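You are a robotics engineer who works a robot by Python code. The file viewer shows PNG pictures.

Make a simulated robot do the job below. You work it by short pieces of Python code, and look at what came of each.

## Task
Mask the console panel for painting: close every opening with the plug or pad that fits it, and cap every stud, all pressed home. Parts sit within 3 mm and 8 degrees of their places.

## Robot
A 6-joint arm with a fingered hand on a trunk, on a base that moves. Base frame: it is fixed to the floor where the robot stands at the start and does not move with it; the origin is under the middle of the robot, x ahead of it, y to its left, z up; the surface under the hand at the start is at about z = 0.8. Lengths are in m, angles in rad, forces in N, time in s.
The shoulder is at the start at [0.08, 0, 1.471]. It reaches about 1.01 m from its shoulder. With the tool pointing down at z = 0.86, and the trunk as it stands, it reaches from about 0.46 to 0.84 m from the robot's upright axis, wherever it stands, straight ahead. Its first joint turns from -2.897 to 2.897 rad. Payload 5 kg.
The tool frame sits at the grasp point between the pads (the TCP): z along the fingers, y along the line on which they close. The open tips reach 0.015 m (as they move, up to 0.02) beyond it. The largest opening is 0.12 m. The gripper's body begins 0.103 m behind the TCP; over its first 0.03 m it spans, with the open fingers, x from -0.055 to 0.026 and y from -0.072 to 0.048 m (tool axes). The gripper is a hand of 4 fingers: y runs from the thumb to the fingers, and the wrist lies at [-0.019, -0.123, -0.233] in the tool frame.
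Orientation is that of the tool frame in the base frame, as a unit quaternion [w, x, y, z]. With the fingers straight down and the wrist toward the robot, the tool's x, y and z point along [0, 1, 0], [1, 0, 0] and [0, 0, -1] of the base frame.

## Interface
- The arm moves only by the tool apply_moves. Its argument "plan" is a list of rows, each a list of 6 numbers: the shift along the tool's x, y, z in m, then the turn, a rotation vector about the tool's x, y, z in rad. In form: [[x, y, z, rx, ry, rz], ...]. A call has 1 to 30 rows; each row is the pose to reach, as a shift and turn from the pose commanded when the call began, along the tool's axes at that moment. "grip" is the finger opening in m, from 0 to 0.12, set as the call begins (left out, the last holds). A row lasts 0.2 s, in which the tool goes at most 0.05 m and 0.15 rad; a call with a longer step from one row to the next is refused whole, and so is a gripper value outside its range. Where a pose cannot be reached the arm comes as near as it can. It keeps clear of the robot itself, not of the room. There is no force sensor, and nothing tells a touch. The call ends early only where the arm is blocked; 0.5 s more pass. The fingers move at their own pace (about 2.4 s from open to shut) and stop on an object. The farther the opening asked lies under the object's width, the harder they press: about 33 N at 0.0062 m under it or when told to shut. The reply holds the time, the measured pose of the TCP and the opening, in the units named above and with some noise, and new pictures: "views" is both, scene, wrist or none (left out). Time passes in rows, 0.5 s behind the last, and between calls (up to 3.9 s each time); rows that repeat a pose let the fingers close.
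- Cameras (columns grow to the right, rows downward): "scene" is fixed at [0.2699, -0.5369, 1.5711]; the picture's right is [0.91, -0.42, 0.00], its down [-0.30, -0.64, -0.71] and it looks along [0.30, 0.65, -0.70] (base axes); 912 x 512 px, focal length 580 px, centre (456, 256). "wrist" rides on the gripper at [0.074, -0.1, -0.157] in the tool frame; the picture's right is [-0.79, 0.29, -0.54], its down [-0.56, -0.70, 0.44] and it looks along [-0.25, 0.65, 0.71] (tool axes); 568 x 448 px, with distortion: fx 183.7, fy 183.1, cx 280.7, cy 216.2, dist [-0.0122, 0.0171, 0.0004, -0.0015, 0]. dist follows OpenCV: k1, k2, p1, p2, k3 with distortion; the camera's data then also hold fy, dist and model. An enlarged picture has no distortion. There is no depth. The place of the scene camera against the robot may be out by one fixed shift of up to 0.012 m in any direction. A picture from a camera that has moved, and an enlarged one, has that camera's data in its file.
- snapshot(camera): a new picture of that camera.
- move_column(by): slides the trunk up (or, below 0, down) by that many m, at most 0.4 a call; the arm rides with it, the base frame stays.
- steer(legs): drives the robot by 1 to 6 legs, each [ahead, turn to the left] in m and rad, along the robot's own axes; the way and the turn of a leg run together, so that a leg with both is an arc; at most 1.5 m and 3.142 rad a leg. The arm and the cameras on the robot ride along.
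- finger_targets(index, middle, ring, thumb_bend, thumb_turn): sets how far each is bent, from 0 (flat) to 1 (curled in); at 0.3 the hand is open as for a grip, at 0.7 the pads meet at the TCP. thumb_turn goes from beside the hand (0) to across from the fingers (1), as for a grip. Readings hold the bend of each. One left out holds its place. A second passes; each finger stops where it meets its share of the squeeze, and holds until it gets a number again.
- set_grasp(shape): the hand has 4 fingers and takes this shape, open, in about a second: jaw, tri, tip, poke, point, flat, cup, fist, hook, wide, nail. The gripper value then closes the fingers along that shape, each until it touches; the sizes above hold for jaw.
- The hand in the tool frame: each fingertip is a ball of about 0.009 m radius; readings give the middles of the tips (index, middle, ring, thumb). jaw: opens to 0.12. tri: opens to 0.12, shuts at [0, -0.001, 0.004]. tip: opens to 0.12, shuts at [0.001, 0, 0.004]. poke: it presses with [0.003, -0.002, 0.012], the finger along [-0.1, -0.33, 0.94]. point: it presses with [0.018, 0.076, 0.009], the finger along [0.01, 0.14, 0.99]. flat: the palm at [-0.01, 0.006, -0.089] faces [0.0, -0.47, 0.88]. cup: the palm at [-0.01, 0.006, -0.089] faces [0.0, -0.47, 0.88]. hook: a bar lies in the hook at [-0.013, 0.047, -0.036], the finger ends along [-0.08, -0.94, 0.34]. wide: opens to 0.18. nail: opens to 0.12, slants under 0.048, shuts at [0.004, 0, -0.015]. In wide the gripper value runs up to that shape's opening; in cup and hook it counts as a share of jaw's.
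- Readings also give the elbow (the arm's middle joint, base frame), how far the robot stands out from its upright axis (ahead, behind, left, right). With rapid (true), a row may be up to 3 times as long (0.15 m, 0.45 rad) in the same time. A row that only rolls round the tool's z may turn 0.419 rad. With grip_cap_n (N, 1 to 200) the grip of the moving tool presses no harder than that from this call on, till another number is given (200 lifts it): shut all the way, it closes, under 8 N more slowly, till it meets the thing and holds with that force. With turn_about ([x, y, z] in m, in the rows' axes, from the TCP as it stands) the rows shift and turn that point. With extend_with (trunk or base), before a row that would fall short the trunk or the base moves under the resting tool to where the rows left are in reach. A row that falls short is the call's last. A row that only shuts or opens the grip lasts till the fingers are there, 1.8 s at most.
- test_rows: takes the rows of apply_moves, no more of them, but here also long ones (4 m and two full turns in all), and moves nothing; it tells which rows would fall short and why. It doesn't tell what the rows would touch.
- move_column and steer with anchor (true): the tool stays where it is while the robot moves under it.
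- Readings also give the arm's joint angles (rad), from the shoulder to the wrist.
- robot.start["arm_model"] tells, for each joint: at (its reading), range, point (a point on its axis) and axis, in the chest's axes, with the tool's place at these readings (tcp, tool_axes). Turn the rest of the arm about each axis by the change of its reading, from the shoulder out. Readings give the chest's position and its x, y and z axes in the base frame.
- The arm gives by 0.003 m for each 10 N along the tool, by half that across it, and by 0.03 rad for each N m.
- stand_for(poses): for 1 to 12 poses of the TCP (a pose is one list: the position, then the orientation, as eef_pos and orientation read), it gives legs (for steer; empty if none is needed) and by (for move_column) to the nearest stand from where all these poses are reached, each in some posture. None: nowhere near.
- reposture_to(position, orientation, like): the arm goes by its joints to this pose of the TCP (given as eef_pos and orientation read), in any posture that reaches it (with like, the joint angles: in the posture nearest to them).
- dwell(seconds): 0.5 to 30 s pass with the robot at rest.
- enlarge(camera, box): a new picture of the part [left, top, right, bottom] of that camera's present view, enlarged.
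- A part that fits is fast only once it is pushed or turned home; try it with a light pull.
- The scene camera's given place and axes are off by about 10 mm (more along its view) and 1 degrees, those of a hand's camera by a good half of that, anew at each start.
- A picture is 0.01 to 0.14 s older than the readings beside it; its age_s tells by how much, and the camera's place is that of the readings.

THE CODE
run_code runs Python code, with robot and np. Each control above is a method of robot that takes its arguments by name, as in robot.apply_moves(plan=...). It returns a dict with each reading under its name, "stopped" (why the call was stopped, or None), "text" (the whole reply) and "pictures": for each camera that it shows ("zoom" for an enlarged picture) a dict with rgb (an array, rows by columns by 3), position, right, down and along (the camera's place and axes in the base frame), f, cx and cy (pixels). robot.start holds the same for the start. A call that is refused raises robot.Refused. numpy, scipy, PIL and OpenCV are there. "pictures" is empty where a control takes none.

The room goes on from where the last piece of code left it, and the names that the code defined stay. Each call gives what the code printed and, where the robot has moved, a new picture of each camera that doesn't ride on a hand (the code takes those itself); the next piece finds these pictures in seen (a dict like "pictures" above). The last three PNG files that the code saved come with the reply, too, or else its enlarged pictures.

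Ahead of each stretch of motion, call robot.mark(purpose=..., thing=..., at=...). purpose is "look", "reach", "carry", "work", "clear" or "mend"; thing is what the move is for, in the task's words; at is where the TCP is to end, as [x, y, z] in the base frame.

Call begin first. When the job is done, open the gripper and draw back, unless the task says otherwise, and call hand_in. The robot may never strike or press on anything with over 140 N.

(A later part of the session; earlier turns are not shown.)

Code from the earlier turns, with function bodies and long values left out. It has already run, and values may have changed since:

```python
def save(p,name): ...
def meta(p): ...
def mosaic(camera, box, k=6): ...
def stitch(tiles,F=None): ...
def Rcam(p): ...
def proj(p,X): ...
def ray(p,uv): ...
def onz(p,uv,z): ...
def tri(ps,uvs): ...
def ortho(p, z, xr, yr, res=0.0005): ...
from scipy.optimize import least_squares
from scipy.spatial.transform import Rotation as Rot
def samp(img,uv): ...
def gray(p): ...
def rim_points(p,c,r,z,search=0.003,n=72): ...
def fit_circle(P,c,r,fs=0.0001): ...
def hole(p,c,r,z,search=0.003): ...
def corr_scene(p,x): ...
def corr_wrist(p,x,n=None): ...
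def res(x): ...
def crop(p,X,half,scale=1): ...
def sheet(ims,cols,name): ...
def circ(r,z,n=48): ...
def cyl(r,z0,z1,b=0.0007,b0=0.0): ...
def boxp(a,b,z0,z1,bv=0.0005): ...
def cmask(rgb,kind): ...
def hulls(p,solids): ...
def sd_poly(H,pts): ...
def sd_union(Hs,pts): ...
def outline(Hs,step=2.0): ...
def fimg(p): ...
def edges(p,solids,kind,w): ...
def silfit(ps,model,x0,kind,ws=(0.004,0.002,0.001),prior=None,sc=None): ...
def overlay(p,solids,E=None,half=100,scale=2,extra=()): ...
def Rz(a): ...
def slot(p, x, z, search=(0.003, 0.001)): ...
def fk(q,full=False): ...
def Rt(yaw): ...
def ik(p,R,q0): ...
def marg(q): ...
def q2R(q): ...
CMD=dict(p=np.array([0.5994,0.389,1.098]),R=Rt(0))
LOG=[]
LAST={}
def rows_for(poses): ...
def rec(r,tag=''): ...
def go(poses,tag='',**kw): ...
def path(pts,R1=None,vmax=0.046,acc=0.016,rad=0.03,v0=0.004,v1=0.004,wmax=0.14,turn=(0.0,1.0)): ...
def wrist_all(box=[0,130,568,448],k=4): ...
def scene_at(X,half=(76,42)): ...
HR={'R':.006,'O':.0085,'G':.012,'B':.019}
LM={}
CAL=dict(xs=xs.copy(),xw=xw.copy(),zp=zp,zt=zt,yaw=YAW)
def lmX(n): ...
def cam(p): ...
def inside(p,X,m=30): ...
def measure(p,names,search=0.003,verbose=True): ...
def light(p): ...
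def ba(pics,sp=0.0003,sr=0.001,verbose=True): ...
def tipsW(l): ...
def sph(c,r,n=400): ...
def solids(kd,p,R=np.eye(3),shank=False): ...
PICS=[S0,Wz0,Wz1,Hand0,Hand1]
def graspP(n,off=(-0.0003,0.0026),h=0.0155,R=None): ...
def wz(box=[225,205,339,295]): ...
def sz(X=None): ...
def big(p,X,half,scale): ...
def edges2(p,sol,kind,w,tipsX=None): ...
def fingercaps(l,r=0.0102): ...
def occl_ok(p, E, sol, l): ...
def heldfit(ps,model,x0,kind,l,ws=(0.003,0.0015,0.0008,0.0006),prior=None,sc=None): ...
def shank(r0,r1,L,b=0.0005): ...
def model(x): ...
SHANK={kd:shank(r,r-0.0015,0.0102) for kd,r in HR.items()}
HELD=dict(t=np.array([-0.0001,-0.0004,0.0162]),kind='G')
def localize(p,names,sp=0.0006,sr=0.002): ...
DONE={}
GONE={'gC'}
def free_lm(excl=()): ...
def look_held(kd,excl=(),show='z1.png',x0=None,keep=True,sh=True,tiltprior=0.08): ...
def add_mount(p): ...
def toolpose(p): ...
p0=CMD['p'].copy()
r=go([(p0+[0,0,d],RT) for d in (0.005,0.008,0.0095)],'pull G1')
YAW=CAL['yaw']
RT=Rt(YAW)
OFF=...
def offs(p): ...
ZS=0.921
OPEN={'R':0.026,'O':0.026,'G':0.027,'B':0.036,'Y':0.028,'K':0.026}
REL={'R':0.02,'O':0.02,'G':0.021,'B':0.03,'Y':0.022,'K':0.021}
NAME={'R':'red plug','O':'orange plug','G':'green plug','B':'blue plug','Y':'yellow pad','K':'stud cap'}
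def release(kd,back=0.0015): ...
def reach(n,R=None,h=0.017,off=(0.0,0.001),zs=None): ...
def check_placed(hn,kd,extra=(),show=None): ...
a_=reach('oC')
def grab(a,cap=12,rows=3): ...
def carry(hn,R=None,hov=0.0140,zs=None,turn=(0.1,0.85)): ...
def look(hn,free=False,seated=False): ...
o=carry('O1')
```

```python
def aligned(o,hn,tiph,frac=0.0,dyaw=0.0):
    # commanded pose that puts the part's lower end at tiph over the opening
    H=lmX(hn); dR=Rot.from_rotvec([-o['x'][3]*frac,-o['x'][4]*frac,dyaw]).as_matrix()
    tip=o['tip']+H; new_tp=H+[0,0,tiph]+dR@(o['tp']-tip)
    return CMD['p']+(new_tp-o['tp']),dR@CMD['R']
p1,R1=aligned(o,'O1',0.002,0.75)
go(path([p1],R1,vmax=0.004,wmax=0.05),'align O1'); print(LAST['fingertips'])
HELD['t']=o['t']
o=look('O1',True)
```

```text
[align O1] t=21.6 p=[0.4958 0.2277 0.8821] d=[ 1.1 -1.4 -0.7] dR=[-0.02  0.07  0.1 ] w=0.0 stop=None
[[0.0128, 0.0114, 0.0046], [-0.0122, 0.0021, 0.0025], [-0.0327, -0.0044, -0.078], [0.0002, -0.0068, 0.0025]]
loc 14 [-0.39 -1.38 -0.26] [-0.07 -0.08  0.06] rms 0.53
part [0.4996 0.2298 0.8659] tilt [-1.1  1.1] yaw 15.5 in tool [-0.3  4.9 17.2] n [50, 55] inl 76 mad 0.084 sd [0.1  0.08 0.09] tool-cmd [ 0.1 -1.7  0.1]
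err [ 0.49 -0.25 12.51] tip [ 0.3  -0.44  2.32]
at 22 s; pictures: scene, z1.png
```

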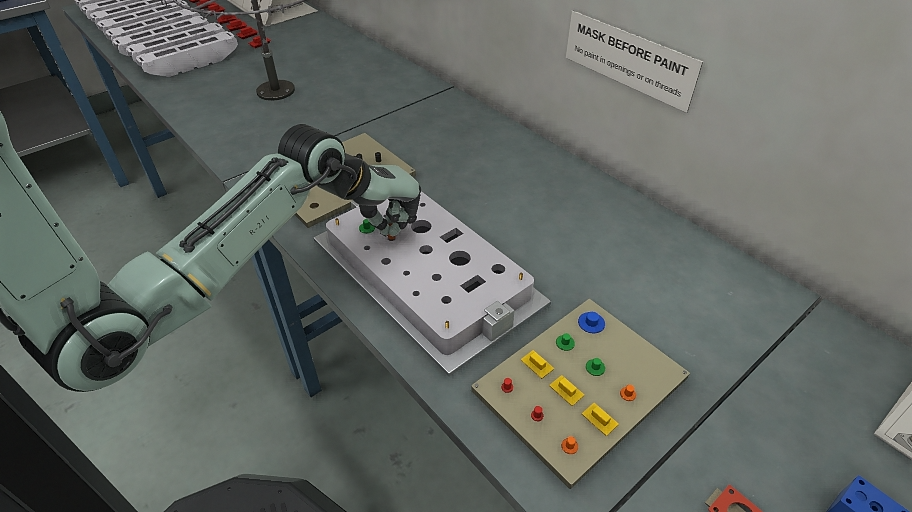

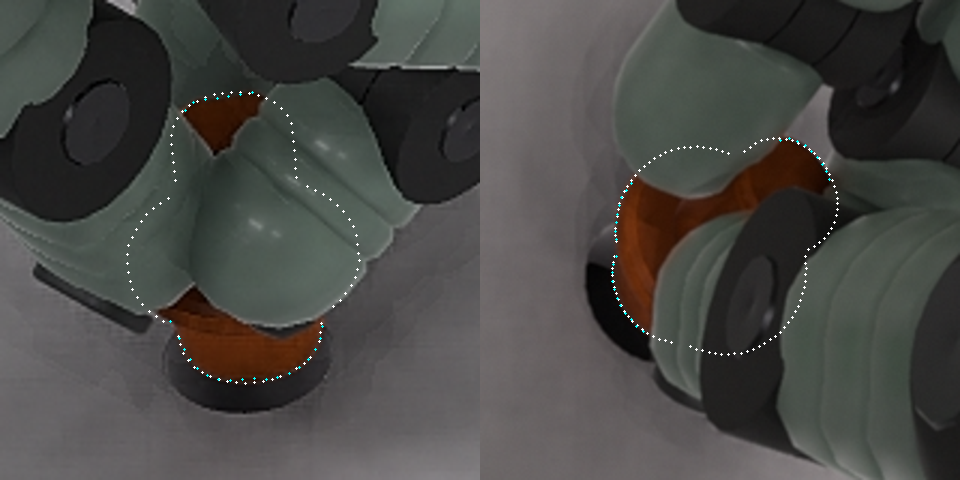

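```python
def insert(o,hn,over=0.008,frac=0.0,dyaw=0.0,gain=0.9):
    kd=HELD['kind']; L=0.0102 if kd!='K' else 0.0
    h=o['tip'][2]; p1,R1=aligned(o,hn,h,frac,dyaw); p1=CMD['p']+(p1-CMD['p'])*[gain,gain,1]
    mouth=0.0 if kd!='K' else 0.014
    tot=h+L   # travel to the seat
    HELD['seat']=p1-[0,0,tot]
    robot.mark(purpose='work',thing=NAME[kd],at=(o['tp']+(p1-CMD['p'])-[0,0,tot]).tolist())
    gap=h-mouth
    ds=[max(gap-0.002,0.0)*0.6,max(gap-0.001,0),gap+0.002]
    n=int(np.ceil((tot+over-ds[-1])/0.0045)); ds+=list(np.linspace(ds[-1],tot+over,n+1)[1:])
    go([(p1-[0,0,d],R1) for d in ds],'press '+hn); print(LAST['fingertips'])
    return look(hn,seated=True)
def pull(hn,up=0.002):
    p0=CMD['p'].copy(); p1=np.r_[p0[:2],HELD['seat'][2]+up]; R=CMD['R']
    go([(p0+(p1-p0)*f,R) for f in (0.5,0.85,1.0)],'pull '+hn); print(LAST['fingertips'])
    return look(hn,seated=True)
o2=insert(o,'O1')
```

```text
[press O1] t=23.3 p=[0.4951 0.2281 0.8676] d=[ 0.7 -1.4  5.3] dR=[ 0.11 -0.32  0.08] w=0.0 stop=None
[[0.0124, 0.0102, 0.0047], [-0.0119, 0.0011, 0.0027], [-0.0327, -0.0044, -0.078], [0.0002, -0.0068, 0.0025]]
loc 13 [-0.77 -0.87  0.49] [ 0.   -0.06 -0.03] rms 0.63
part [0.5001 0.2302 0.8532] tilt [-1.5 -1.5] yaw 15.4 in tool [ 0.2  5.1 16. ] n [23, 48] inl 54 mad 0.035 sd [0.29 0.15 0.18] tool-cmd [ 0.6 -2.2  6.7]
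err [ 0.94  0.08 -0.18] tip [  1.21  -0.2  -10.38]
at 23 s; pictures: scene, z1.png
```

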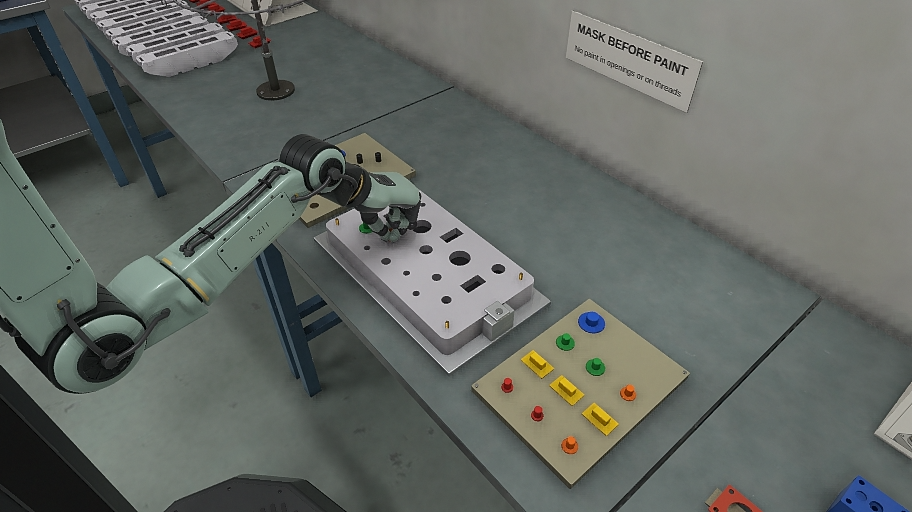

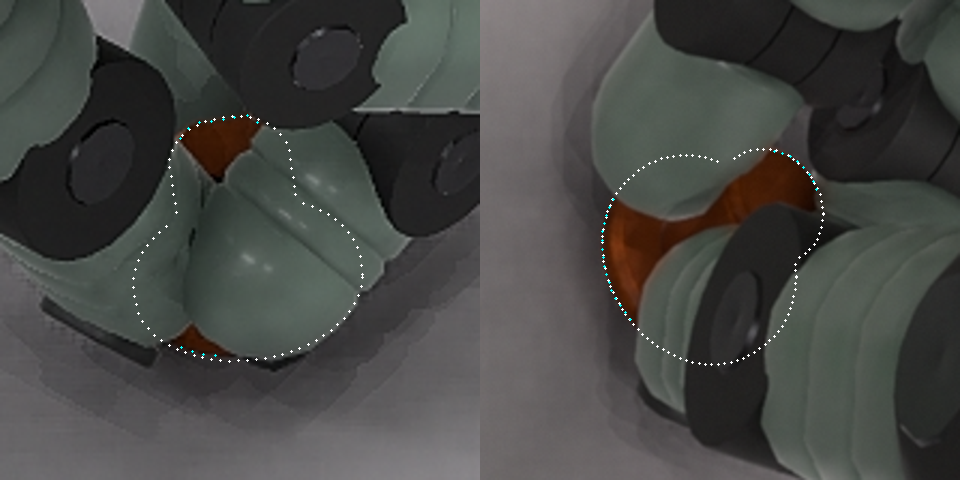

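```python
o3=pull('O1')
```

```text
[pull O1] t=24.1 p=[0.4947 0.2273 0.8708] d=[ 0.3 -2.2 -1.5] dR=[-0.18  0.05 -0.06] w=0.0 stop=None
[[0.0135, 0.0101, 0.0045], [-0.0119, 0.0011, 0.0027], [-0.0327, -0.0044, -0.078], [0.0002, -0.0068, 0.0025]]
loc 13 [ 0.33  0.23 -0.63] [ 0.02 -0.09  0.03] rms 0.64
part [0.5002 0.2299 0.8531] tilt [-5.7 -1.2] yaw 15.4 in tool [-0.2  5.7 17.2] n [23, 52] inl 59 mad 0.044 sd [0.23 0.14 0.3 ] tool-cmd [ 0.1 -2.3 -2.3]
err [ 1.01 -0.15 -0.31] tip [  1.22  -1.16 -10.45]
at 24 s; pictures: scene, z1.png
```

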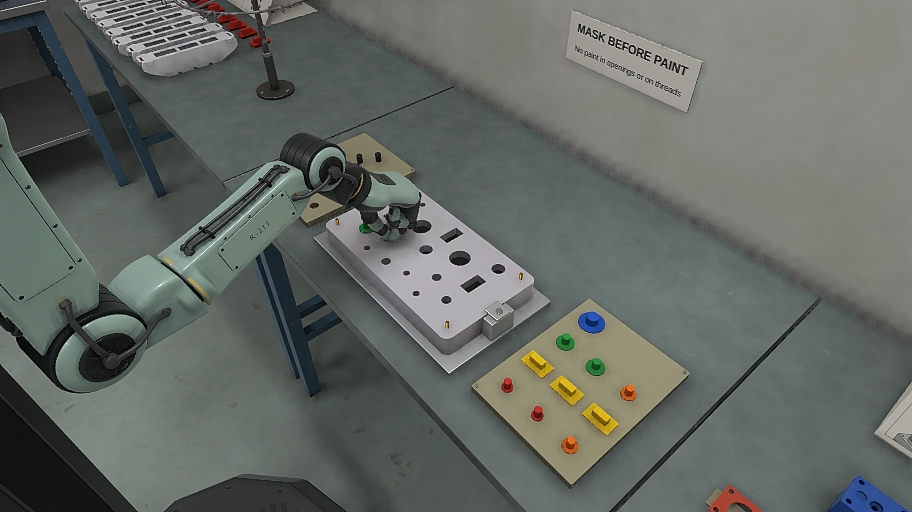

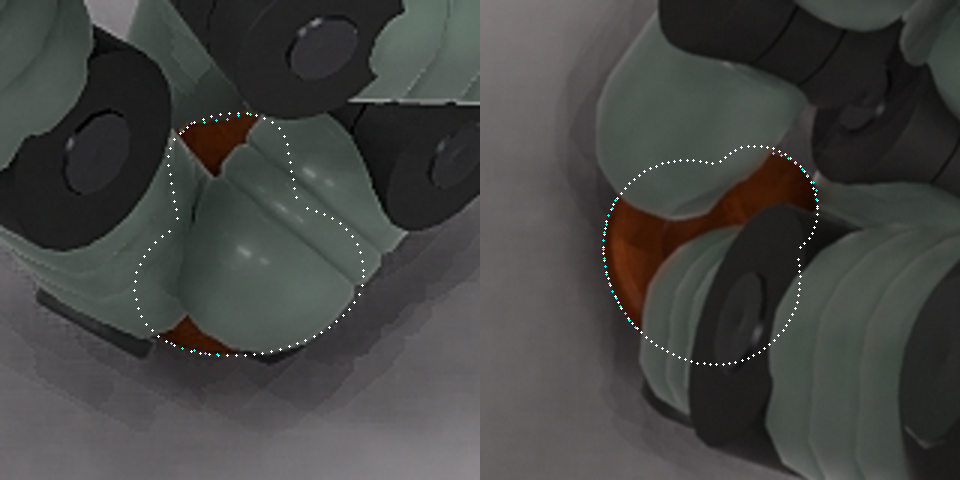

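```python
DONE['O1']='oC'
release('O'); a_=reach('bB')
x=check_placed('O1','O',[a_['W']],'z1.png'); save(sz(),'z2.png')
```

```text
[clear] t=26.2 p=[0.4942 0.2287 0.8938] d=[-0.2 -0.8 -0.5] dR=[-0.07 -0.18 -0.  ] w=0.02 stop=None
[reach bB] t=29.2 p=[0.4902 0.5815 0.8314] d=[-0.8 -1.7 -1.4] dR=[-0.11  0.23 -0.25] w=0.0344 stop=None
loc 5 [-0.04 -0.11  0.18] [-0.07 -0.04 -0.06] rms 0.32
tool-cmd [-1.3 -1.  -1. ] part in tool [ 0.3  2.8 16.3] tips [[0.0114, 0.0269, 0.0051], [-0.0113, 0.0263, 0.0053], [-0.0328, -0.0077, -0.0647], [0.0004, -0.0278, 0.0026]]
placed O1 [ 1.07  2.55 -1.03] tilt [-1.7  3.2  0. ] [126] 0.046 [0.55 1.9  1.76]
at 29 s; pictures: scene, z1.png, z2.png
```

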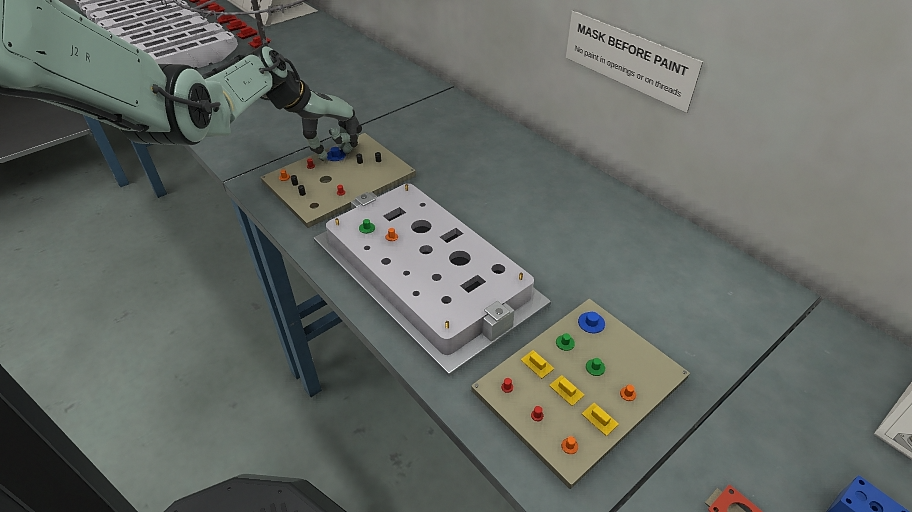

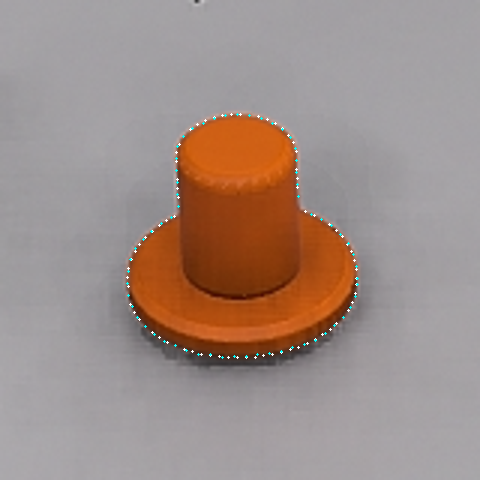

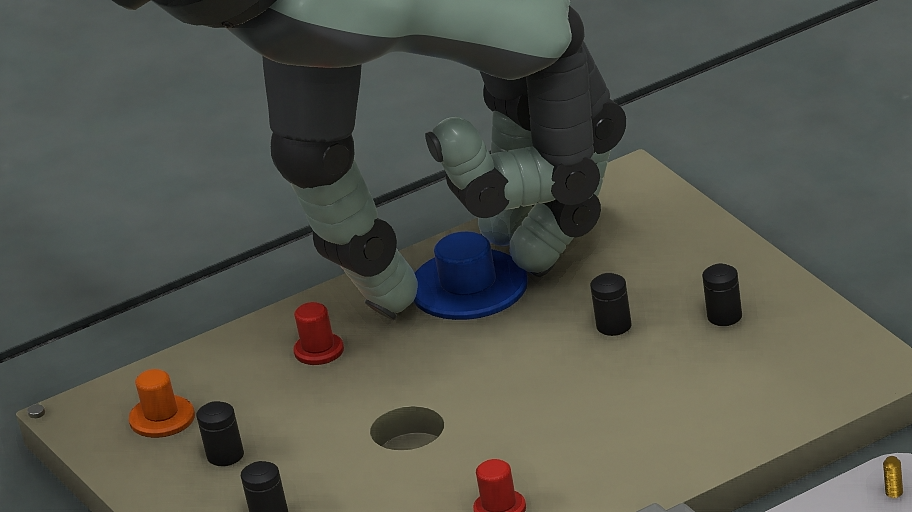

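```python
a_['corr']=a_['corr']+[0,0,0.0006]
grab(a_,15); HELD['t']=np.array([0,0.001,0.0172]); o=carry('B1')
x=check_placed('O1','O',[o['W']],'z2.png')
```

```text
[close bB] t=30.3 p=[0.4934 0.5834 0.8336] d=[ 0.8 -0.6 -0.5] dR=[ 0.05  0.25 -0.25] w=0.0094 stop=None
[[0.0124, 0.0132, 0.0062], [-0.011, 0.0137, 0.0061], [-0.0328, -0.0077, -0.0647], [-0.0003, -0.0195, 0.0034]]
[hover B1] t=33.5 p=[0.5573 0.2363 0.8851] d=[-1.9 -1.   0.5] dR=[ 0.05  0.25 -0.09] w=0.011 stop=None
[[0.0112, 0.0121, 0.0053], [-0.0122, 0.0133, 0.0054], [-0.032, -0.0046, -0.0777], [-0.0006, -0.0165, 0.0039]]
loc 17 [-0.04  0.44  0.76] [ 0.05 -0.07  0.01] rms 0.47
part [0.5569 0.2345 0.8664] tilt [0.3 2. ] yaw 15.3 in tool [-0.3 -0.7 18.4] n [131, 133] inl 201 mad 0.06 sd [0.06 0.06 0.05] tool-cmd [-1.6 -2.3  0.2]
err [-2.77 -1.87 12.95] tip [-3.13 -1.82  2.76]
placed O1 [0.49 0.3  0.86] tilt [-2.9  3.   0. ] [125, 155] 0.031 [0.03 0.03 0.06]
at 33 s; pictures: scene, z1.png, z2.png
```

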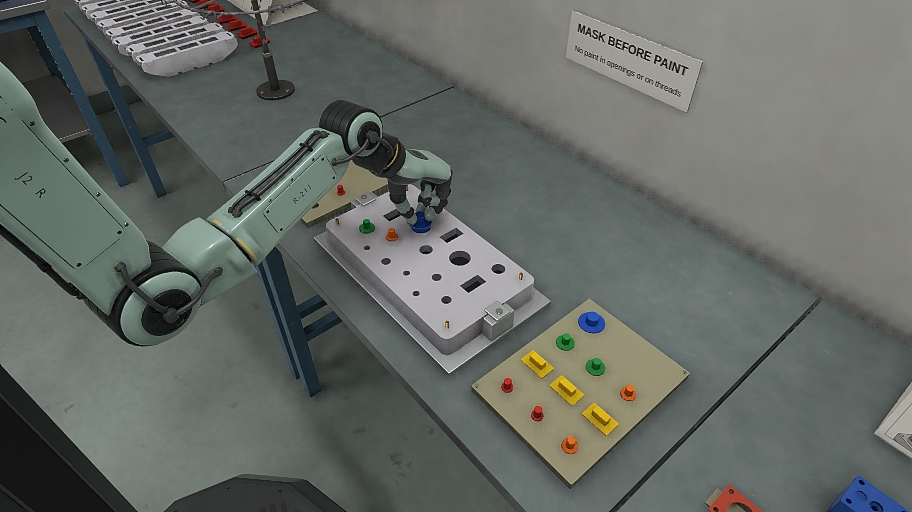

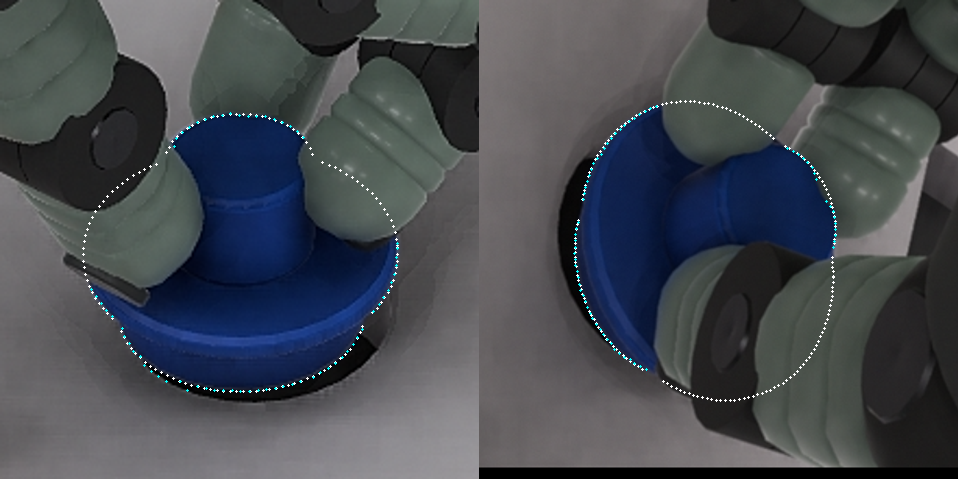

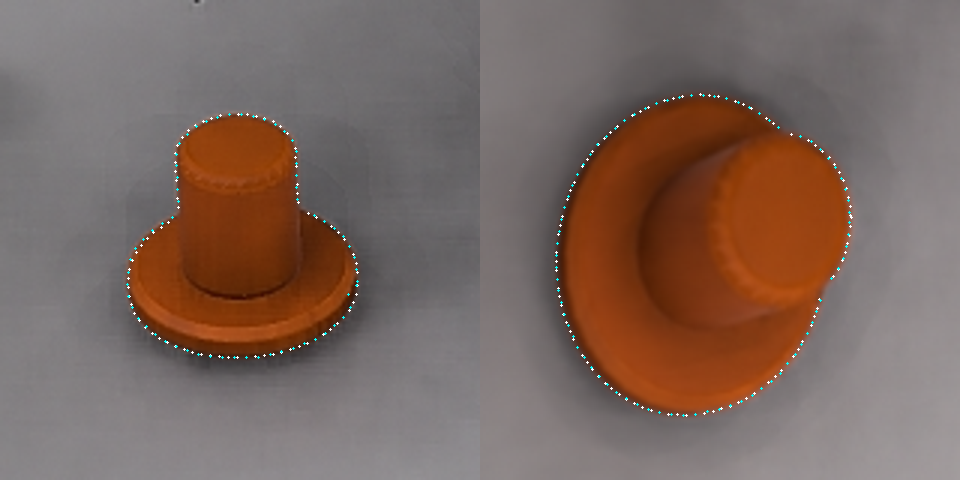

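```python
def align(o,hn,tiph=0.002,frac=0.0,dyaw=0.0,gain=0.85):
    p1,R1=aligned(o,hn,tiph,frac,dyaw); p1=CMD['p']+(p1-CMD['p'])*[gain,gain,1]
    go(path([p1],R1,vmax=0.004,wmax=0.06),'align '+hn); HELD['t']=o['t']
    return look(hn,True)
o=align(o,'B1')
if np.hypot(*o['tip'][:2])<0.0013: o2=insert(o,'B1')
```

```text
[align B1] t=34.0 p=[0.5607 0.2383 0.8838] d=[-1.2 -0.5 -0. ] dR=[-0.02  0.16 -0.25] w=0.011 stop=None
loc 17 [ 1.14 -0.6   0.19] [0.02 0.05 0.02] rms 0.41
part [0.5601 0.2366 0.8649] tilt [0.2 2. ] yaw 15.3 in tool [-0.5 -0.8 18.5] n [131, 132] inl 212 mad 0.056 sd [0.05 0.05 0.06] tool-cmd [-1.1 -1.6 -0.4]
err [ 0.42  0.24 11.51] tip [0.07 0.26 1.32]
[press B1] t=35.7 p=[0.5617 0.2383 0.8702] d=[-0.1 -0.3  5.9] dR=[ 0.18 -0.14 -0.09] w=0.0114 stop=None
[[0.0114, 0.0097, 0.0035], [-0.011, 0.0126, 0.0042], [-0.032, -0.0046, -0.0777], [0.0, -0.018, 0.0035]]
loc 15 [-0.08  0.14 -0.43] [-0.01 -0.03  0.03] rms 0.65
part [0.5596 0.2363 0.8536] tilt [-0.2  0.5] yaw 15.2 in tool [-0.8 -1.9 17. ] n [126, 137] inl 229 mad 0.051 sd [0.09 0.05 0.07] tool-cmd [-0.6 -1.   6.3]
err [-0.07 -0.03  0.2 ] tip [ -0.17  -0.08 -10.  ]
at 36 s; pictures: scene, z1.png
```

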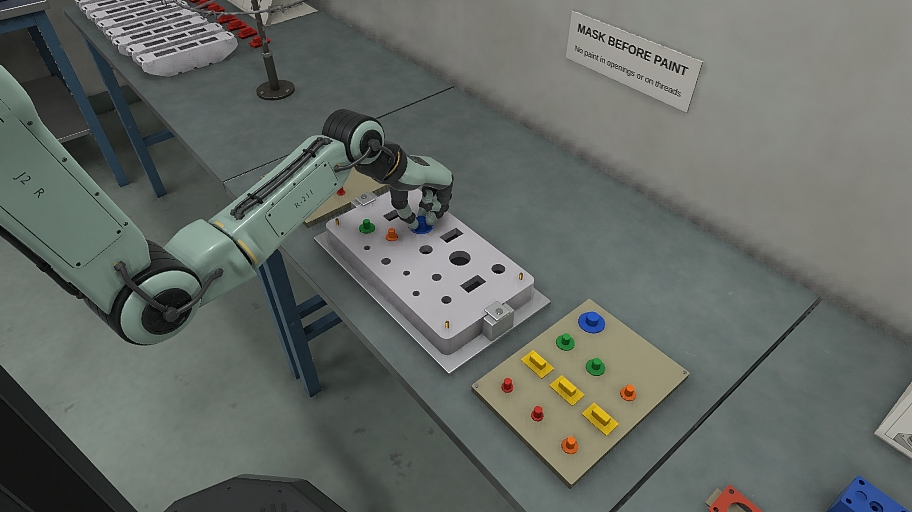

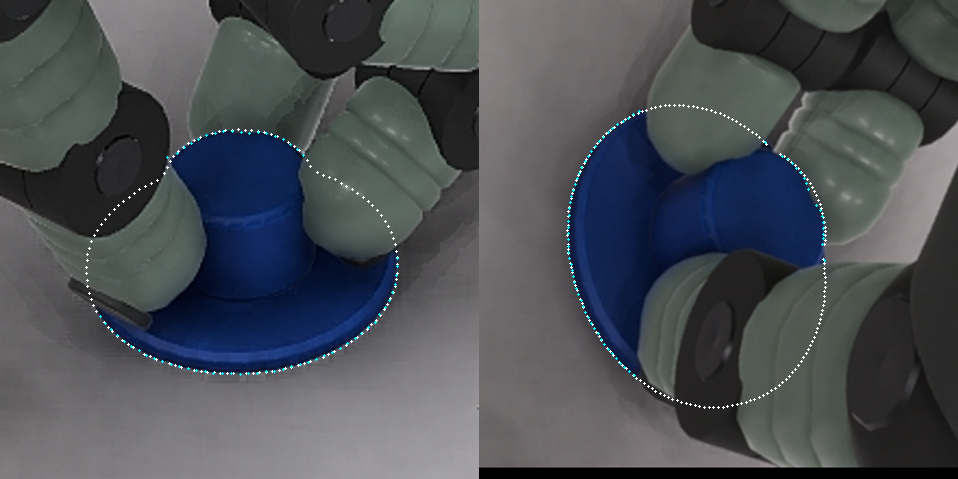

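```python
o3=pull('B1')
for hn in ('Y1','Y2','Y3'):
    for dy in (-90,90):
        R=Rt(YAW+np.radians(dy)); p=lmX(hn)+[0,0,0.008]
        ps=[(np.r_[p[:2],0.92],Rt(YAW+np.radians(dy)/2)),(np.r_[p[:2],0.92],R),(p,R)]
        q,e=ik(p,Rt(YAW+np.radians(dy)/2),LOG[-1]['q']); q,e=ik(p,R,q)
        print(hn,dy,robot.test_rows(plan=rows_for(ps))['text'].split('\n')[0],q.round(2),round(marg(q),2),fk(q,True)[2][[3,5]].round(2).tolist())
```

```text
[pull B1] t=36.5 p=[0.5605 0.2382 0.871 ] d=[-1.3 -0.4 -3.3] dR=[-0.04  0.32 -0.25] w=0.01 stop=None
[[0.0107, 0.011, 0.004], [-0.0111, 0.0137, 0.0048], [-0.032, -0.0046, -0.0777], [0.0, -0.018, 0.0035]]
loc 16 [-0.25 -0.47  0.11] [-0.05  0.08  0.01] rms 0.63
part [0.5597 0.2363 0.8536] tilt [-0.3  0.4] yaw 15.2 in tool [-0.7 -1.2 18.2] n [125, 133] inl 227 mad 0.047 sd [0.07 0.05 0.07] tool-cmd [-1.  -1.2 -2.5]
err [-0.   -0.04  0.18] tip [ -0.07  -0.09 -10.02]
Y1 -90 every row is in reach [-0.8   0.49  0.    1.09 -0.58 -1.89  2.  ] 0.12 [[0.24, 0.16, 1.13], [0.48, 0.4, 1.09]]
Y1 90 every row is in reach [-0.34  0.38  0.    1.26  0.64 -1.59 -1.47] 0.42 [[0.26, 0.06, 1.11], [0.58, 0.18, 1.09]]
Y2 -90 every row is in reach [-0.57  0.47  0.    1.13 -0.63 -1.77  1.8 ] 0.24 [[0.26, 0.12, 1.13], [0.55, 0.3, 1.09]]
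Y2 90 every row is in reach [-0.13  0.53  0.    1.03  0.64 -1.64 -1.69] 0.37 [[0.32, 0.03, 1.14], [0.65, 0.08, 1.09]]
Y3 -90 every row is in reach [-0.38  0.26  0.    1.44 -0.65 -1.74  1.58] 0.27 [[0.21, 0.05, 1.09], [0.53, 0.18, 1.09]]
Y3 90 every row is in reach [ 0.09  0.46  0.    1.14  0.62 -1.8  -1.84] 0.2 [[0.29, -0.02, 1.12], [0.63, -0.05, 1.09]]
at 37 s; pictures: scene, z1.png
```

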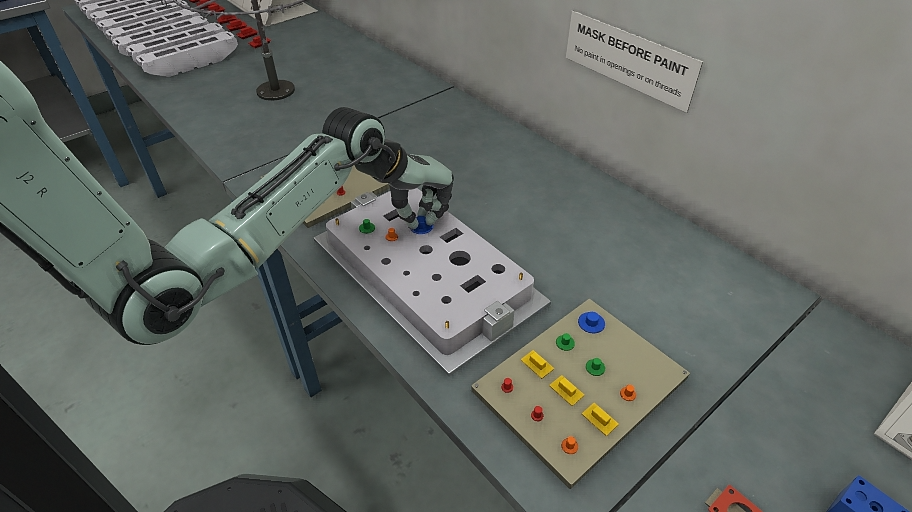

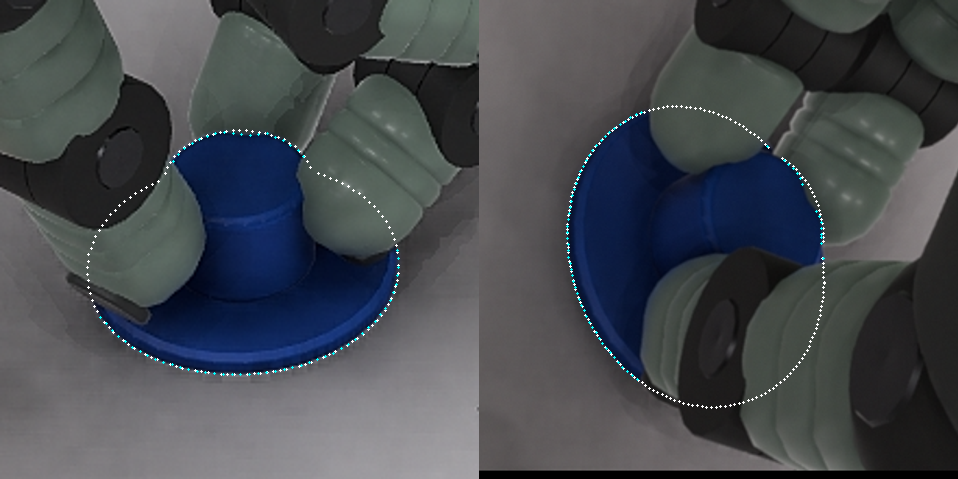

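```python
def lmX(n): return np.r_[LM[n]['xy'],(CAL['zp'] if LM[n]['lv']=='p' else CAL['zt'])+LM[n].get('dz',0)]
def measure(p,names,search=0.003,verbose=True):
    gray(p); fimg(p); c=cam(p); out={}
    for n in names:
        X=lmX(n); kd=LM[n]['kind']
        if not inside(c,X): continue
        try:
            if kd=='hY':
                h=slot(c,[X[0],X[1],CAL['yaw'],.02,.011],X[2],(search,0.001))
                if h is None or h['n']<95 or abs(h['x'][3]-.02)>.0004 or abs(h['x'][4]-.011)>.0004: continue
                xy=h['c']
            elif kd[0]=='h':
                h=hole(c,X,HR[kd[1]],X[2],search)
                if h is None or h['n']<62 or abs(h['r']-HR[kd[1]])>0.0003: continue
                xy=h['c']
            else:
                R=LM[n].get('R',Rz(CAL['yaw'])); model=lambda x:solids(kd,np.r_[x,X[2]],R)
                xy,i=silfit([c],model,X[:2],kd,ws=(search,0.0015,0.001))
                tot=len(outline(hulls(c,model(xy)))[0])
                if i['n'][0]<0.7*tot or i['mad']>0.15: continue
        except Exception as e: continue
        out[n]=proj(c,np.r_[xy,X[2]])
        if verbose: print(n,((xy-X[:2])*1000).round(2),end='; ')
    p['obs']=out
    if verbose: print()
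    return out
import inspect
def ba(pics,sp=0.0005,sr=0.0012,verbose=True):
    names=sorted(LM); ix={n:i for i,n in enumerate(names)}; wp=[p for p in pics if p['cam']=='w']
    xy0=np.concatenate([LM[n]['xy'] for n in names])
    x0=np.r_[CAL['xs'],CAL['xw'],CAL['zp'],CAL['zt'],xy0,np.concatenate([p.get('nz',np.zeros(6)) for p in wp])]
    o=14+2*len(names); isp=np.array([LM[n]['lv']=='p' for n in names]); dz=np.array([LM[n].get('dz',0) for n in names])
    pre=[(p,np.array([ix[n] for n in p['obs']],int),np.array([p['obs'][n] for n in p['obs']]).reshape(-1,2)) for p in pics]
    def f(x):
        X=np.c_[x[14:o].reshape(-1,2),np.where(isp,x[12],x[13])+dz]; out=[]; j=0
        for p,idx,uv in pre:
            if p['cam']=='s': c=corr_scene(p,x[:6])
            else: c=corr_wrist(p,x[6:12],x[o+6*j:o+6*j+6]); j+=1
            if len(idx):
                dep=(X[idx]-c['position'])@c['along']
                out.append(((proj(c,X[idx])-uv)*(dep/c['f'])[:,None]/(0.0001+0.0001*dep[:,None]*(p['cam']=='w'))).ravel())
            if 'tips' in p:
                Xt,uvt=p['tips']; dep=(Xt-c['position'])@c['along']
                out.append(((proj(c,Xt)-uvt)*(dep/c['f'])[:,None]/0.001).ravel())
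        out+=[x[:3]/0.012,x[3:6]/0.012,x[6:9]/0.005,x[9:12]/0.007,(x[o:].reshape(-1,6)/np.r_[[sp]*3,[sr]*3]).ravel(),(x[14:o]-xy0)/0.05]
        return np.concatenate(out)
    s=least_squares(f,x0,x_scale=0.001,loss='soft_l1',f_scale=2.0,max_nfev=12); x=s.x
    CAL.update(xs=x[:6],xw=x[6:12],zp=x[12],zt=x[13])
    for n in names: LM[n]['xy']=x[14+2*ix[n]:16+2*ix[n]]
    for j,p in enumerate(wp): p['nz']=x[o+6*j:o+6*j+6]
    e=LM['S1']['xy']-LM['S3']['xy']+LM['S2']['xy']-LM['S4']['xy']; CAL['yaw']=np.arctan2(e[1],e[0])-np.pi/2
    if verbose: print('xs',x[:6],'xw',x[6:12],'zp,zt',x[12:14],'yaw',np.degrees(CAL['yaw']).round(2),'rms',np.sqrt((s.fun**2).mean()).round(2),'max shift',(np.abs(x[14:o]-xy0).max()*1000).round(2))
PLACED={}
def add_placed(hn,kd,x):
    # a seated part serves as a landmark from now on
    PLACED[hn]=x.copy()
    LM['p'+hn]=dict(xy=x[:2].copy(),lv='p',kind=kd,dz=x[2]-CAL['zp'],R=Rot.from_rotvec([x[3],x[4],0]).as_matrix()@Rz(CAL['yaw']+np.pi/2+(x[5] if kd=='Y' else 0)))
    s_=sz(lmX(hn)); 
    if measure(s_,['p'+hn],0.001,False): PICS.append(light(s_))
DONE['B1']='bB'; PEND=['G1','O1','B1']
def survey(W):
    for hn in list(PEND):
        kd=LM[DONE[hn]]['kind']; X=lmX(hn); c=cam(W)
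        if not inside(c,X,60): continue
        s_=sz(X); fimg(s_); cs=[cam(s_),c]
        def model(x): return solids(kd,x[:3],Rot.from_rotvec([x[3],x[4],0]).as_matrix()@Rz(CAL['yaw']+np.pi/2+(x[5] if kd=='Y' else 0)))
        try: x,i=heldfit(cs,model,np.r_[X+[0,0,0.0005],0,0,0],kd,-1,sc=[.001]*3+[.05]*3,prior=lambda x:np.r_[(x[:2]-X[:2])*50,x[3:6]*1.0])
        except Exception as e: continue
        fr=[n_/len(outline(hulls(c_,model(x)))[0]) for n_,c_ in zip(i['n'],cs)]
        if min(fr)>0.75 and i['mad']<0.1:
            print('PLACED',hn,((x[:3]-X)*1000).round(2),'tilt',np.degrees(x[3:6]).round(1),round(i['mad'],3)); add_placed(hn,kd,x); PEND.remove(hn)
release('B'); a_=reach('bA',h=0.0175); ba(PICS); YAW=CAL['yaw']; save(sz(),'z2.png')
```

```text
[clear] t=39.0 p=[0.5632 0.2366 0.895 ] d=[ 1.4 -2.  -1.3] dR=[ 0.05  0.25 -0.25] w=0.0318 stop=None
[reach bA] t=41.9 p=[ 0.7385 -0.0662  0.8337] d=[ 1.5 -1.1  0.4] dR=[0.16 0.02 0.  ] w=0.0366 stop=None
loc 5 [ 0.51 -0.87 -0.3 ] [-0.01 -0.08  0.  ] rms 0.28
tool-cmd [ 1.6 -2.2  0.3] part in tool [ 1.8 -0.8 18.1] tips [[0.0113, 0.0271, 0.005], [-0.0111, 0.0272, 0.004], [-0.0331, -0.009, -0.0655], [0.0004, -0.0277, 0.0026]]
xs [ 0.0109  0.0102 -0.009   0.0105  0.0001  0.0008] xw [-0.0062 -0.0059 -0.0038  0.0096 -0.0062  0.0062] zp,zt [0.8537 0.8158] yaw 15.34 rms 0.48 max shift 0.93
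at 42 s; pictures: scene, z2.png
```

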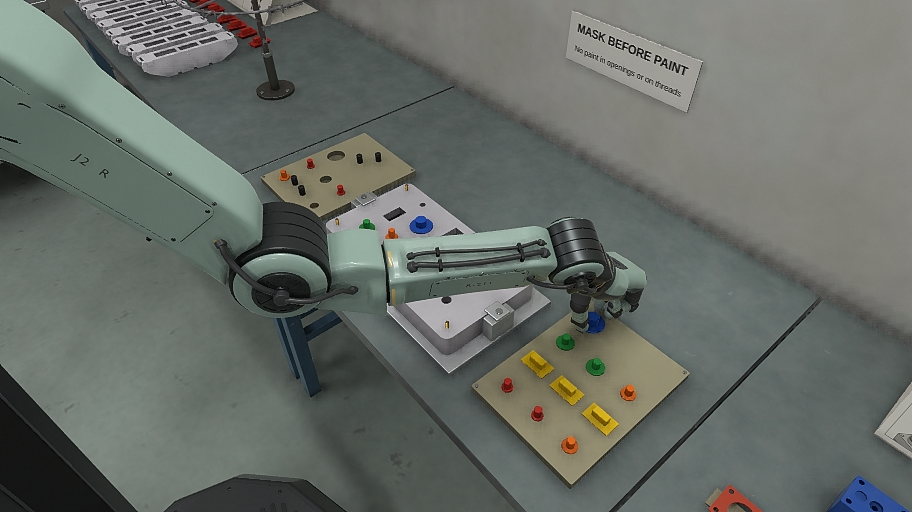

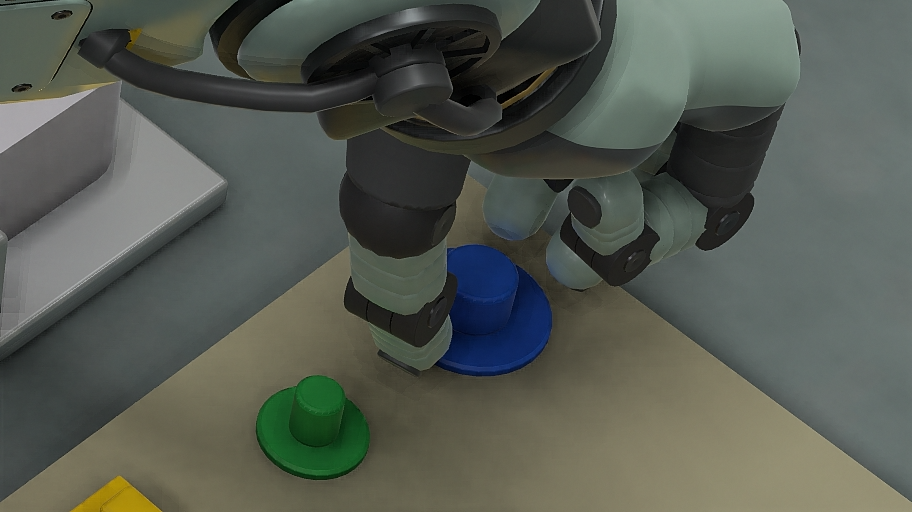

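```python
grab(a_,15); HELD['t']=np.array([-0.0004,-0.0007,0.018]); o=carry('B2'); survey(o['W'])
```

```text
[close bA] t=43.0 p=[ 0.737  -0.0649  0.834 ] d=[ 2.3 -1.   1.3] dR=[ 0.09 -0.07  0.  ] w=0.0124 stop=None
[[0.0131, 0.0144, 0.0055], [-0.011, 0.0144, 0.0063], [-0.0331, -0.009, -0.0655], [-0.0002, -0.0195, 0.0041]]
[hover B2] t=45.6 p=[0.5875 0.1292 0.8858] d=[-2.3 -3.7  0.1] dR=[0. 0. 0.] w=0.012 stop=None
[[0.0116, 0.0134, 0.004], [-0.012, 0.0121, 0.0052], [-0.0333, -0.0041, -0.0776], [0.0014, -0.0179, 0.0033]]
loc 14 [ 0.11  0.18 -1.57] [ 0.03 -0.05  0.02] rms 0.28
part [0.5873 0.1317 0.8688] tilt [1.  0.2] yaw 15.4 in tool [ 1.1 -0.8 17.5] n [126, 137] inl 215 mad 0.055 sd [0.05 0.04 0.07] tool-cmd [-1.4 -2.1  0.5]
err [-1.33  1.17 15.11] tip [-1.36  1.34  4.91]
PLACED O1 [0.44 0.41 0.9 ] tilt [-2.1  3.3  0. ] 0.031
PLACED B1 [0.07 0.11 0.24] tilt [0.2 0.  0. ] 0.031
at 46 s; pictures: scene, z1.png
```

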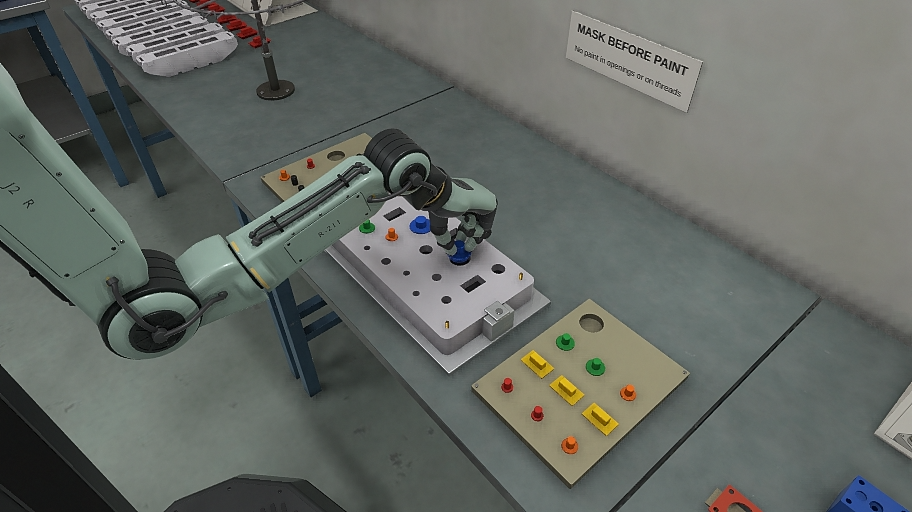

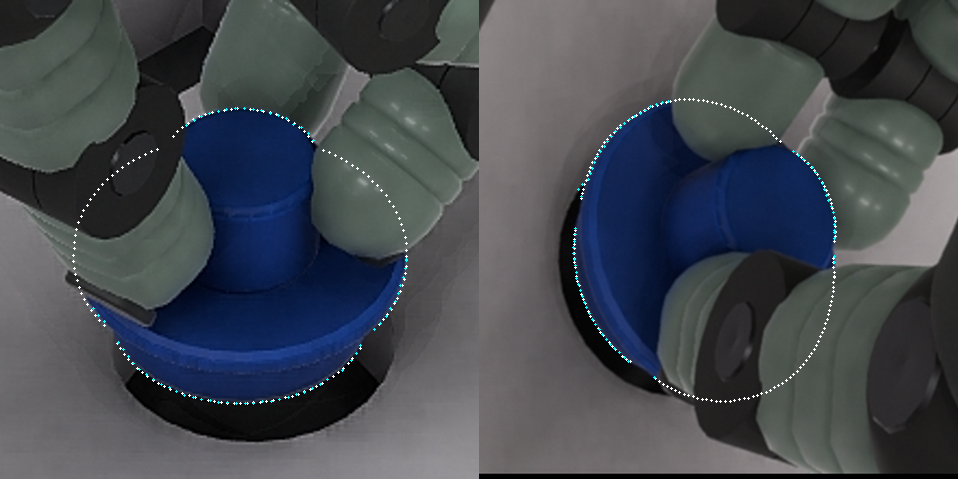

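```python
o2=insert(o,'B2',gain=0.85)
if o2['err'][2]<0.0012: o3=pull('B2')
```

```text
[press B2] t=47.3 p=[0.5902 0.1295 0.8705] d=[-0.8 -2.3  7.9] dR=[ 0.2  -0.3   0.07] w=0.0131 stop=None
[[0.0109, 0.0128, 0.0042], [-0.0102, 0.011, 0.0032], [-0.0333, -0.0041, -0.0776], [0.0014, -0.0179, 0.0033]]
loc 13 [-0.28  0.03 -0.64] [-0.06 -0.01 -0.09] rms 0.19
part [0.5885 0.1305 0.8539] tilt [-0.2  0.7] yaw 15.4 in tool [ 1.  -1.7 16. ] n [123, 149] inl 221 mad 0.051 sd [0.08 0.05 0.08] tool-cmd [-0.6 -1.8  7.2]
err [-0.15 -0.    0.25] tip [-0.28 -0.03 -9.95]
[pull B2] t=48.1 p=[0.59   0.1287 0.8713] d=[-1.  -3.1 -1.3] dR=[-0.07 -0.09  0.  ] w=0.0116 stop=None
[[0.0117, 0.0131, 0.0041], [-0.0105, 0.0125, 0.0049], [-0.0333, -0.0041, -0.0776], [0.0014, -0.0179, 0.0033]]
loc 13 [-1.18  0.84 -0.24] [-0.   -0.01 -0.1 ] rms 0.21
part [0.5885 0.1305 0.8539] tilt [-0.1  0.7] yaw 15.3 in tool [ 1.2 -1.2 17. ] n [127, 151] inl 222 mad 0.048 sd [0.07 0.05 0.07] tool-cmd [-0.9 -2.1 -1.7]
err [-0.13  0.02  0.27] tip [-0.25  0.   -9.93]
at 48 s; pictures: scene, z1.png
```

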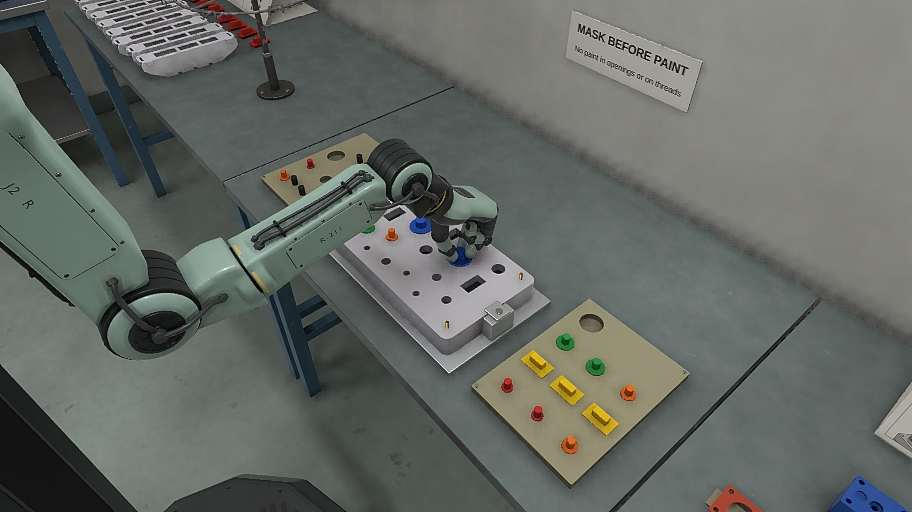

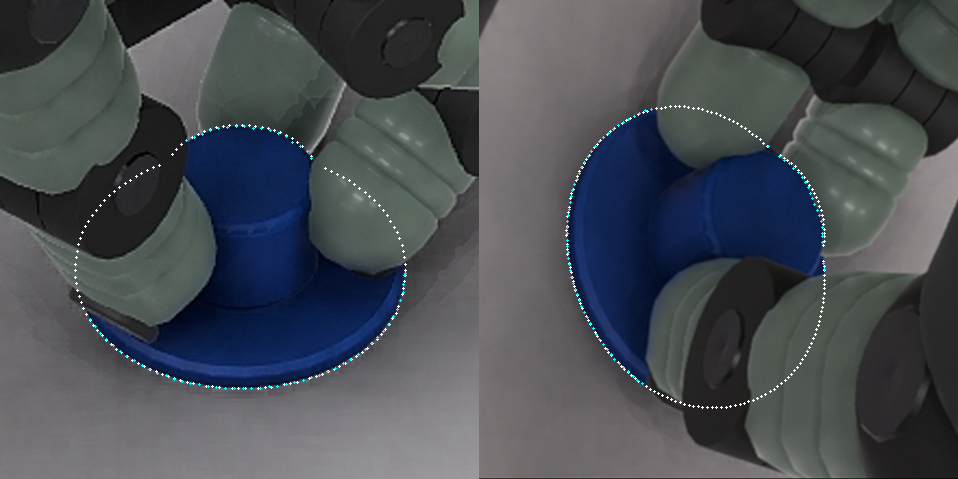

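```python
DONE['B2']='bA'; PEND.append('B2')
SHANK['Y']=np.array([[sx*a,sy*b,z] for sx in(-1,1) for sy in(-1,1) for a,b,z in[(.011,.02,0),(.0095,.0185,-0.0102)]])
RT=Rt(CAL['yaw'])
release('B'); a_=reach('yA',h=0.0172,off=(0,0)); save(sz(),'z2.png'); save(wz(),'z1.png')
```

```text
[clear] t=50.6 p=[0.5899 0.1313 0.894 ] d=[-1.1 -0.5 -0.6] dR=[ 0.02 -0.16  0.  ] w=0.0322 stop=None
[reach yA] t=53.1 p=[ 0.6132 -0.0981  0.8326] d=[ 0.3 -1.6 -0.1] dR=[ 0.09 -0.07  0.02] w=0.0298 stop=None
loc 4 [-0.39  0.83 -0.06] [0.11 0.15 0.08] rms 1.93
tool-cmd [-0.5 -0.8  0.8] part in tool [-1.4  1.1 17.7] tips [[0.0104, 0.0225, 0.0049], [-0.0105, 0.0233, 0.0036], [-0.0331, -0.0076, -0.0647], [-0.0003, -0.0238, 0.0028]]
at 53 s; pictures: scene, z2.png, z1.png
```

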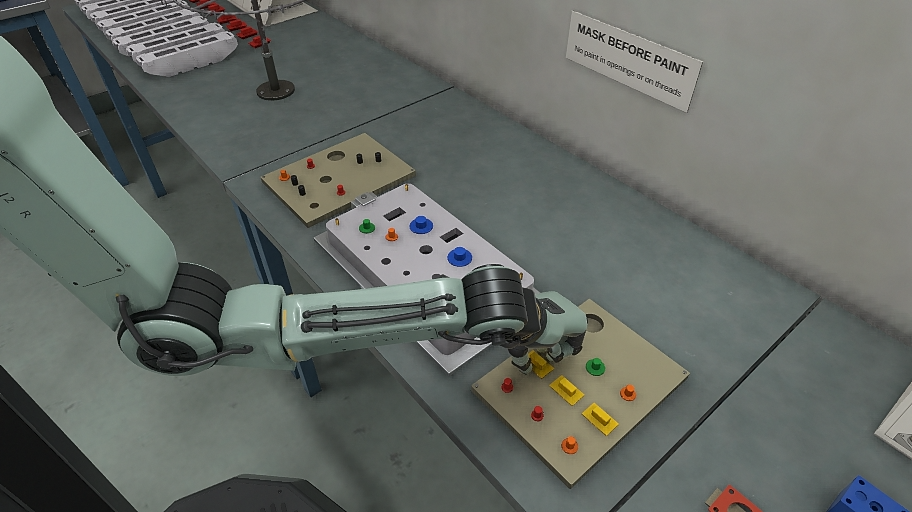

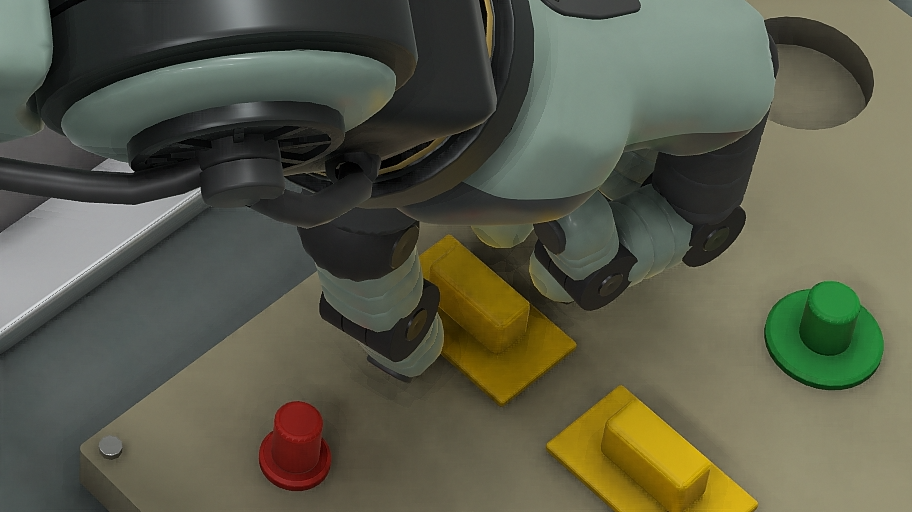

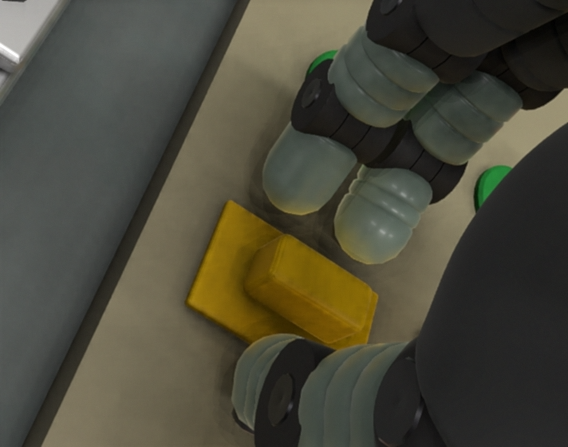

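```python
W=a_['W']; c=cam(W); print({n:(proj(c,lmX(n))-uv).round(2) for n,uv in W['obs'].items()}); PICS.pop()
RY=Rt(CAL['yaw']-np.pi/2)
grab(a_,15); HELD['t']=np.array([0,0.0,0.0172]); o=carry('Y1',RY,hov=0.015,turn=(0.12,0.88)); survey(o['W']); save(o['s'],'z2.png')
```

```text
{'rA': array([0.7, 0.1]), 'rB': array([0.18, 0.11]), 'oA': array([-0.17,  0.07]), 'yA': array([-2.16, -0.32])}
[close yA] t=54.1 p=[ 0.6139 -0.0995  0.8328] d=[-0.3 -2.   0.6] dR=[ 0.02 -0.16  0.02] w=0.0109 stop=None
[[0.0101, 0.0116, 0.0051], [-0.0105, 0.0129, 0.0054], [-0.0331, -0.0076, -0.0647], [-0.0003, -0.0178, 0.0033]]
[hover Y1] t=58.0 p=[0.5378 0.2505 0.9193] d=[ 10.1 -41.9  33.4] dR=[0.11 0.02 0.98] w=0.0071 stop=None
[[0.0125, 0.0101, 0.0056], [-0.0124, 0.0108, 0.0053], [-0.0329, -0.0067, -0.0774], [0.0, -0.016, 0.0036]]
loc 6 [-2.25 -3.32 -0.42] [-0.08  0.04  0.01] rms 0.57
part [0.5353 0.2538 0.9011] tilt [2.9 1.5] yaw -72.2 in tool [-0.6 -3.7 17.1] n [68, 121] inl 137 mad 0.054 sd [0.06 0.1  0.06] tool-cmd [  9.2 -42.1  32.3]
err [  8.34 -37.07  47.41] tip [  8.06 -36.56  37.23]
PLACED G1 [0.29 0.07 0.57] tilt [-0.7  2.   0. ] 0.055
PLACED B2 [0.06 0.12 0.32] tilt [ 0.2 -0.1  0. ] 0.039
at 58 s; pictures: scene, z1.png, z2.png
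```

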